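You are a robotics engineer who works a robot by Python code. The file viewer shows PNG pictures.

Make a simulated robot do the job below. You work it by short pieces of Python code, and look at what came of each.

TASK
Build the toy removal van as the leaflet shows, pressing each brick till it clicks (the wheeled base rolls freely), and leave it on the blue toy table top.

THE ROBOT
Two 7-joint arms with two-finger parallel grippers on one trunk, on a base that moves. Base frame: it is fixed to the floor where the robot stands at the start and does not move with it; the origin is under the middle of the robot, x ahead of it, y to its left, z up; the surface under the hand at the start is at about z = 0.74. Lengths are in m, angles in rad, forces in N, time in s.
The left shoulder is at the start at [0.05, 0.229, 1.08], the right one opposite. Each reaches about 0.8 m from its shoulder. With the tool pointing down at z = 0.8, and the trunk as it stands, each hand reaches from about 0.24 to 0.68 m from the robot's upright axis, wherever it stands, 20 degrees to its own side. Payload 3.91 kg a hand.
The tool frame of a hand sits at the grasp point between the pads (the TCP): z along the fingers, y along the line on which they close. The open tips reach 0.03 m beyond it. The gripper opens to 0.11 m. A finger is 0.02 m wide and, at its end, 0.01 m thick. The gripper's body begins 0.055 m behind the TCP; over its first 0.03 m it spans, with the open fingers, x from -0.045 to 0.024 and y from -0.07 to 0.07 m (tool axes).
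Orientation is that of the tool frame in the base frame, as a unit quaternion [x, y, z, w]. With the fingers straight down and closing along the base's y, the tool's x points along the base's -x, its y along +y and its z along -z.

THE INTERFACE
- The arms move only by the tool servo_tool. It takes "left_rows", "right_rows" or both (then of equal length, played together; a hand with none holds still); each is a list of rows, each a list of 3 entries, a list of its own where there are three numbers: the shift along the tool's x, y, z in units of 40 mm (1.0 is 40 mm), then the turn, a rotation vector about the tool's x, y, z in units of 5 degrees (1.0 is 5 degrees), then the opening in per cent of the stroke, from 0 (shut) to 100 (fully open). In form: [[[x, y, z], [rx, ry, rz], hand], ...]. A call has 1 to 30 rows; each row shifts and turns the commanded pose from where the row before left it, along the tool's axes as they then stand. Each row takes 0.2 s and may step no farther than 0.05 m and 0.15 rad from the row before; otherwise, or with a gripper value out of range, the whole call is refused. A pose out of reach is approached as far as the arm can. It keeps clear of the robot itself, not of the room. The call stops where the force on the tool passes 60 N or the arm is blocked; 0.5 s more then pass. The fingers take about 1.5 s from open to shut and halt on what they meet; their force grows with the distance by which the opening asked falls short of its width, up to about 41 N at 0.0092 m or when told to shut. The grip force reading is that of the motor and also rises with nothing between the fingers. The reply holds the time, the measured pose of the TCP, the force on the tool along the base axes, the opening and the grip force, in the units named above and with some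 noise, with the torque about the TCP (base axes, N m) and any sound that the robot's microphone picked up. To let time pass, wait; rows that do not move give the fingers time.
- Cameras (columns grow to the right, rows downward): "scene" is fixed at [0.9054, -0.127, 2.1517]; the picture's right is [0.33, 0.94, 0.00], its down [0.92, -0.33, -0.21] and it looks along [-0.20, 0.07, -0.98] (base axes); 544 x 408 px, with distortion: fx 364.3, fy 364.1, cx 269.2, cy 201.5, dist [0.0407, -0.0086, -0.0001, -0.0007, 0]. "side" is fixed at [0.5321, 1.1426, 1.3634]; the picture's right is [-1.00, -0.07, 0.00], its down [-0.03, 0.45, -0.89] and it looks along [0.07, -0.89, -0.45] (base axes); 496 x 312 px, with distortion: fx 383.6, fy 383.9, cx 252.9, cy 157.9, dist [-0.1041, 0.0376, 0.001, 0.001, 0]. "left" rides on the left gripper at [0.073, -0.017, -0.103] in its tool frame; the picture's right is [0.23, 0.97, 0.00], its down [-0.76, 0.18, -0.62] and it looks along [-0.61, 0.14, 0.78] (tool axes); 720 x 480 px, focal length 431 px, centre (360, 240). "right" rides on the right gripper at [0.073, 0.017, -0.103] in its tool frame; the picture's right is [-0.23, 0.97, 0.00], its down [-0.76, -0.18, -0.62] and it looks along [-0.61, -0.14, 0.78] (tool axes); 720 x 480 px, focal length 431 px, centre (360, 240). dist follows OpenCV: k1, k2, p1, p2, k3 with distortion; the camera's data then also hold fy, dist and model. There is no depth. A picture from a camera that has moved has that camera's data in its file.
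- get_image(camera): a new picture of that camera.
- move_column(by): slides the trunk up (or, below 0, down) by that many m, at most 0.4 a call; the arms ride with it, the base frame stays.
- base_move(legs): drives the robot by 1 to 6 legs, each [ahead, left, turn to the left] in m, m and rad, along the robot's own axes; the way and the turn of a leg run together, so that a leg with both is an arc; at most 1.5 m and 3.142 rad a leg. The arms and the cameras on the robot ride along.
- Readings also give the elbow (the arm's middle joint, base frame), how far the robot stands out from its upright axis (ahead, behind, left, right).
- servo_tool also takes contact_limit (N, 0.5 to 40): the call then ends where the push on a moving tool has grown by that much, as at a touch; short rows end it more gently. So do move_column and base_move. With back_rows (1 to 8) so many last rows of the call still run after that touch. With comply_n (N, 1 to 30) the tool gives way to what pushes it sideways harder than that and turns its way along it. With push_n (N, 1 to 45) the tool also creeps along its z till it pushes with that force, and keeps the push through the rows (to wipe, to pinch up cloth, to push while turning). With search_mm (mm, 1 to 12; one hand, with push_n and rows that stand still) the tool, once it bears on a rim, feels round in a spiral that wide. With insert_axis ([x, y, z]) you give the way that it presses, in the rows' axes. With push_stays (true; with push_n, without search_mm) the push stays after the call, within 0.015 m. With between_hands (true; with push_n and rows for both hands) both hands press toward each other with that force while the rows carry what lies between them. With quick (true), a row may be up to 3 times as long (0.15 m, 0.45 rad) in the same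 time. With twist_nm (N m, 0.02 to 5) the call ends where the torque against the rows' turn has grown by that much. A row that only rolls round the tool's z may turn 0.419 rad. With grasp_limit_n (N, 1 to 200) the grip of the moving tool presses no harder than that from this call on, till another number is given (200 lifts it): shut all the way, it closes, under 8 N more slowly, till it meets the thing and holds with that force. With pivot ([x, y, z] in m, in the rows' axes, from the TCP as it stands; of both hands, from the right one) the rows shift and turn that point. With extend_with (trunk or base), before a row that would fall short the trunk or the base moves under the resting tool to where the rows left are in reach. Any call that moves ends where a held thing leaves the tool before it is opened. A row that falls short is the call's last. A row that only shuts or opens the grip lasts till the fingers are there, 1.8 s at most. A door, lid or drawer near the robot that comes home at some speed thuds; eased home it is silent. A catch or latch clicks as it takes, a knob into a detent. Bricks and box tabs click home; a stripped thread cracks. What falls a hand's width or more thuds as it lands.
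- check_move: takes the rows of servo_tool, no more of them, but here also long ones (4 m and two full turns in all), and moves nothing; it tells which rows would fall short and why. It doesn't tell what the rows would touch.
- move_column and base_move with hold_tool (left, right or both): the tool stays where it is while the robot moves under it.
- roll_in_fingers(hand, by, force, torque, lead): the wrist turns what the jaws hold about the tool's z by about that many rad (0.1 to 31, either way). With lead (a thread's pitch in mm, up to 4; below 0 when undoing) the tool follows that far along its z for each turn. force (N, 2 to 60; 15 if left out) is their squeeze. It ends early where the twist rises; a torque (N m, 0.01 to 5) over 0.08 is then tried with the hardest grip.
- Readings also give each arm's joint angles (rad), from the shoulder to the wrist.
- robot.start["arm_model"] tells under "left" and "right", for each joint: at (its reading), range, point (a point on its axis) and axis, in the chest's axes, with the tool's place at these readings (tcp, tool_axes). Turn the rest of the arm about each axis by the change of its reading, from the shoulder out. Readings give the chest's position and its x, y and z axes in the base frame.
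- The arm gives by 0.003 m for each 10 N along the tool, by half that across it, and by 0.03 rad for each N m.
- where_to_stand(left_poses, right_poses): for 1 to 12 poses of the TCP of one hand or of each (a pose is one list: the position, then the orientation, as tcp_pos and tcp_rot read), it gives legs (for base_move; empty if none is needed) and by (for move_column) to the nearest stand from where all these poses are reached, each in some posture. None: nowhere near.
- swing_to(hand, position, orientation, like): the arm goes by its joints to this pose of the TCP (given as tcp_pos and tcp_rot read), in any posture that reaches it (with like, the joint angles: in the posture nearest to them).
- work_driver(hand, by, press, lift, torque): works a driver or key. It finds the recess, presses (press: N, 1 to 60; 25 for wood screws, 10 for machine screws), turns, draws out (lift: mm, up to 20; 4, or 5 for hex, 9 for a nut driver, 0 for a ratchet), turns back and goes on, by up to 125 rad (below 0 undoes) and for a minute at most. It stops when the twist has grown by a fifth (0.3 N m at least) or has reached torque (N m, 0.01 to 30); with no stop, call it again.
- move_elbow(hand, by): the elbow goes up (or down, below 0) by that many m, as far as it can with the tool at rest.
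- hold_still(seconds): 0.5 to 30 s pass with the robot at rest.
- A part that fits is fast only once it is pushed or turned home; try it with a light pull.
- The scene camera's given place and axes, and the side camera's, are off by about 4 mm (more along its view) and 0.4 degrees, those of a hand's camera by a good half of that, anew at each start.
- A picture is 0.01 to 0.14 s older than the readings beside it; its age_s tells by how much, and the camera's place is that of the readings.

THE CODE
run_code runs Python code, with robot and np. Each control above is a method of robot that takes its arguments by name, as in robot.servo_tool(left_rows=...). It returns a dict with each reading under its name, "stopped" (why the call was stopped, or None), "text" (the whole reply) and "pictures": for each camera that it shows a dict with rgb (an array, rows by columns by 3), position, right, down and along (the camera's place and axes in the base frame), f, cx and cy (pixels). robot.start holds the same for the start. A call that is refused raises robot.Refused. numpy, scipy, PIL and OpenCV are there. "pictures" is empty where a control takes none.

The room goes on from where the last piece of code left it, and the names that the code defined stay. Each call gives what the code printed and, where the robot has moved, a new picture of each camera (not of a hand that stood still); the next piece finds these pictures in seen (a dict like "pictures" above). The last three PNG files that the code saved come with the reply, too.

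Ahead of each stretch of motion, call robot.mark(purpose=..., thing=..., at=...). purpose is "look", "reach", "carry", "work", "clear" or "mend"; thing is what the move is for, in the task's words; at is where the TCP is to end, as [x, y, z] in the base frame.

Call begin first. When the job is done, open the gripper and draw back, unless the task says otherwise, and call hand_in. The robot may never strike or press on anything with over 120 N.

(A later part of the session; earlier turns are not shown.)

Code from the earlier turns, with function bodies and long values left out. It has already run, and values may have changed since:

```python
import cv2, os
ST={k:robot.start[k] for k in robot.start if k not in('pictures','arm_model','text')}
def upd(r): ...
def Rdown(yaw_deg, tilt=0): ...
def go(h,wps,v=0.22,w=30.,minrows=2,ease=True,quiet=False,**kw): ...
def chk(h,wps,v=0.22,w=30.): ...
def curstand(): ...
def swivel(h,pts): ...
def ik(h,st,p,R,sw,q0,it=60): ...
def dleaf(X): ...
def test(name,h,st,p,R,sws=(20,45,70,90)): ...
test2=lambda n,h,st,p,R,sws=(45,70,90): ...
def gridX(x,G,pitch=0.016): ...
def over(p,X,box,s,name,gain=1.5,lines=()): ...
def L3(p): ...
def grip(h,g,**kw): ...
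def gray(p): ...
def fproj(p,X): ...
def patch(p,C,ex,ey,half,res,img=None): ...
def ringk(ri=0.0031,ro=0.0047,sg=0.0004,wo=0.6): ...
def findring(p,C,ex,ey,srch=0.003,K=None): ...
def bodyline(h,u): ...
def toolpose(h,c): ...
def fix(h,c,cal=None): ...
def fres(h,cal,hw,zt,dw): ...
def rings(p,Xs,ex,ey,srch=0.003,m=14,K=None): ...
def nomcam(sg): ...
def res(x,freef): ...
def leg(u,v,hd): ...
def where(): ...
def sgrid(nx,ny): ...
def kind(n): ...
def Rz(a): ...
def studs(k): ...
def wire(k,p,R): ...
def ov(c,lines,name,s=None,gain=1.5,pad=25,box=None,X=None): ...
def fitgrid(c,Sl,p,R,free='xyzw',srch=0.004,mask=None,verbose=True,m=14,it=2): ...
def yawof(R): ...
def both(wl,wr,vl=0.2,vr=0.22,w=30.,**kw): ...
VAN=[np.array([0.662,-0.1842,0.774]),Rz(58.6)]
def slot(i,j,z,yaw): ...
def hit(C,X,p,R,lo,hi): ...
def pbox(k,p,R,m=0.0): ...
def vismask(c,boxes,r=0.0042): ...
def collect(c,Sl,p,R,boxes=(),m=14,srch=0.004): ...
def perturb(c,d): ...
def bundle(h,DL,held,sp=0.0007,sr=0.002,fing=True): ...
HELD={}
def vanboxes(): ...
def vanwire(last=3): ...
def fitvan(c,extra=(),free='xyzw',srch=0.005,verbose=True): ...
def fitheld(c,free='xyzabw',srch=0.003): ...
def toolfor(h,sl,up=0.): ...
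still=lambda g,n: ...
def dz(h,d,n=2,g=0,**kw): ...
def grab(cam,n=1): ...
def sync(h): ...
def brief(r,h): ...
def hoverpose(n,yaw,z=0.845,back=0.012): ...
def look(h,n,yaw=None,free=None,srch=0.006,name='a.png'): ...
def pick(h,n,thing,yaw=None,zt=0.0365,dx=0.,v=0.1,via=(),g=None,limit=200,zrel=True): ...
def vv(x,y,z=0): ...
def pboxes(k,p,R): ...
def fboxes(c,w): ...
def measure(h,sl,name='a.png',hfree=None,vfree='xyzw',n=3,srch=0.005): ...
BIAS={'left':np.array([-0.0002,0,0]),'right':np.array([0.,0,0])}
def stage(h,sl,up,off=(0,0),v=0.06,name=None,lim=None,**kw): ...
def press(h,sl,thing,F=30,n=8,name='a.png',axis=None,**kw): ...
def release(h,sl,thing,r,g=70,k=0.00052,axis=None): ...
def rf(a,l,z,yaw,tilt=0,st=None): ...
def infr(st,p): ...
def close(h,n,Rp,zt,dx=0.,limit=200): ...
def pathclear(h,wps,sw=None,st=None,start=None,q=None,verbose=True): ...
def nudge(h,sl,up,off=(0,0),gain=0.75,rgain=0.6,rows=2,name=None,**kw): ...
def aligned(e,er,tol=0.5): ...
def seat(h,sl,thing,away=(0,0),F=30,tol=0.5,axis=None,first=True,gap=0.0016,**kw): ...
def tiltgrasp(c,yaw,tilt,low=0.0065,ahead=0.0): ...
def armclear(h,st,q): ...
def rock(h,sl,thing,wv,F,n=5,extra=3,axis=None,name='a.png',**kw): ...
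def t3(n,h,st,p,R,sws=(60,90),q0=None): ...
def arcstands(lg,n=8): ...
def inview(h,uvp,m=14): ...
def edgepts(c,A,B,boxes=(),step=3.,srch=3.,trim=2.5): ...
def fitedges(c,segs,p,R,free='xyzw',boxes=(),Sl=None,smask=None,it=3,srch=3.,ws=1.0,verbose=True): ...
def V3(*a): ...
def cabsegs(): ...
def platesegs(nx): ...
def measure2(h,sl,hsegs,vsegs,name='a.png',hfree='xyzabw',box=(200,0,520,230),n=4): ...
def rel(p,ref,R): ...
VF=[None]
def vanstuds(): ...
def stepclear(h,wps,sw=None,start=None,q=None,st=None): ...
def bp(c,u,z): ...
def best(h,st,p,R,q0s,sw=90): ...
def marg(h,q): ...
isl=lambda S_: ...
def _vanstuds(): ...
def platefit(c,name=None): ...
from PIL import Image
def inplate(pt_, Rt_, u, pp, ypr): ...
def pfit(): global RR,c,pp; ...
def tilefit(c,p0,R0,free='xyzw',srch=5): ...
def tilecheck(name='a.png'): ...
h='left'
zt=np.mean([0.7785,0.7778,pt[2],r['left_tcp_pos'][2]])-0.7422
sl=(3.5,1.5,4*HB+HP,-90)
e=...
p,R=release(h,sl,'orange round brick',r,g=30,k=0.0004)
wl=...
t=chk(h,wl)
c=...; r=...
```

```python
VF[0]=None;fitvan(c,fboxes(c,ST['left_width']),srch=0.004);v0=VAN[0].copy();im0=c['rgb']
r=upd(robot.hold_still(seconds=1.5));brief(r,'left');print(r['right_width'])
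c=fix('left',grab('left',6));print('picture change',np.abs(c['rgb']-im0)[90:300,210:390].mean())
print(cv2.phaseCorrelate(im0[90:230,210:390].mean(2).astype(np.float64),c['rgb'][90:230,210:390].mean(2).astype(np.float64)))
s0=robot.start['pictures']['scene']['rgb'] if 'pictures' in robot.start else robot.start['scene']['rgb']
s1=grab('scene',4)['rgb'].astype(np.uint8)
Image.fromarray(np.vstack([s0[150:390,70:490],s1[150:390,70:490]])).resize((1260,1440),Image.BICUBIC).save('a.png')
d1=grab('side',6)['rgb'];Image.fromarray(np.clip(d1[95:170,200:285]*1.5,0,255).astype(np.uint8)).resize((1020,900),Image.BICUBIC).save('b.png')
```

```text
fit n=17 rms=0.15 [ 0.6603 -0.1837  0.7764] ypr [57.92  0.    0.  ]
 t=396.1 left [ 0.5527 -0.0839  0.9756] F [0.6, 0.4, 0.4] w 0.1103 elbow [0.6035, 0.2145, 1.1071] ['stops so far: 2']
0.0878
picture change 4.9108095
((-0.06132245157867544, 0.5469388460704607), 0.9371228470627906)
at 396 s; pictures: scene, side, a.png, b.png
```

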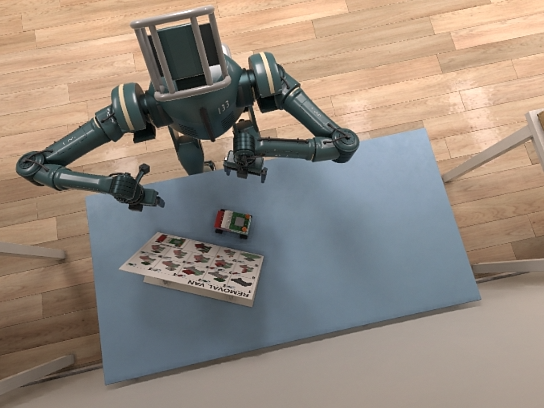

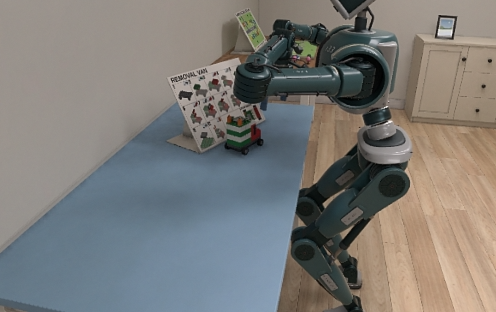

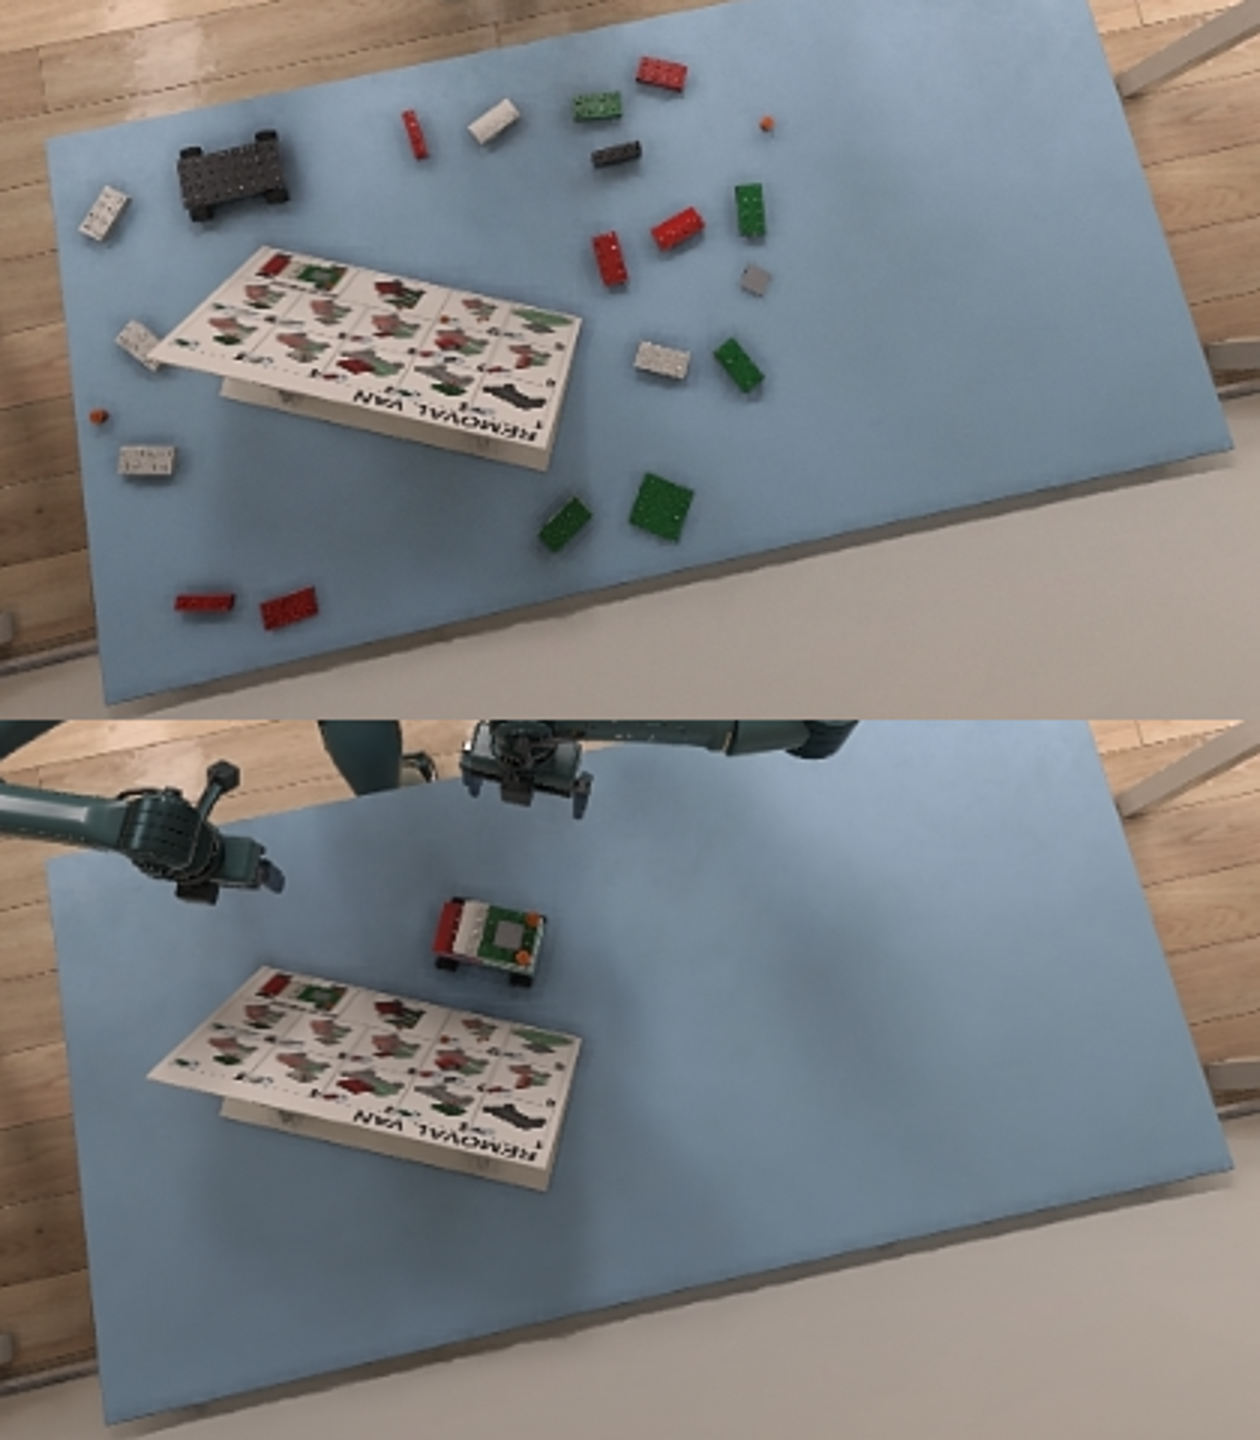

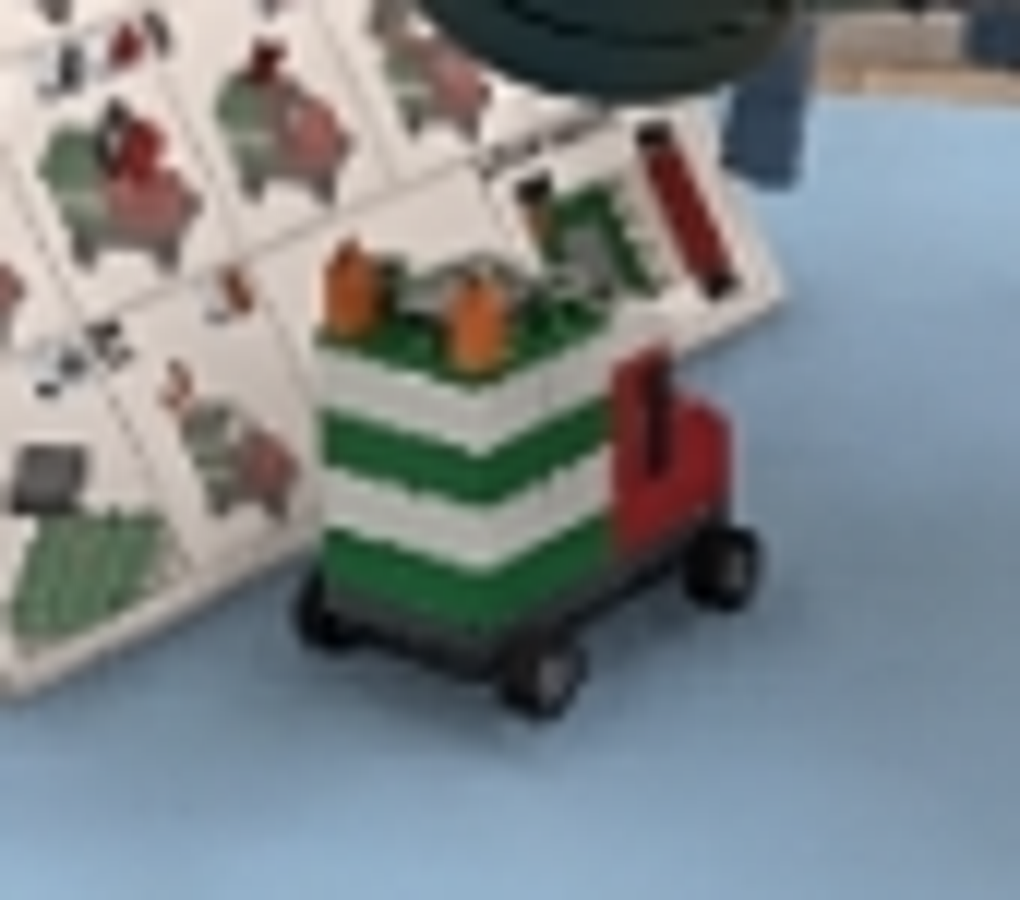

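Request:
hand_in()

```text
Handed in.
```

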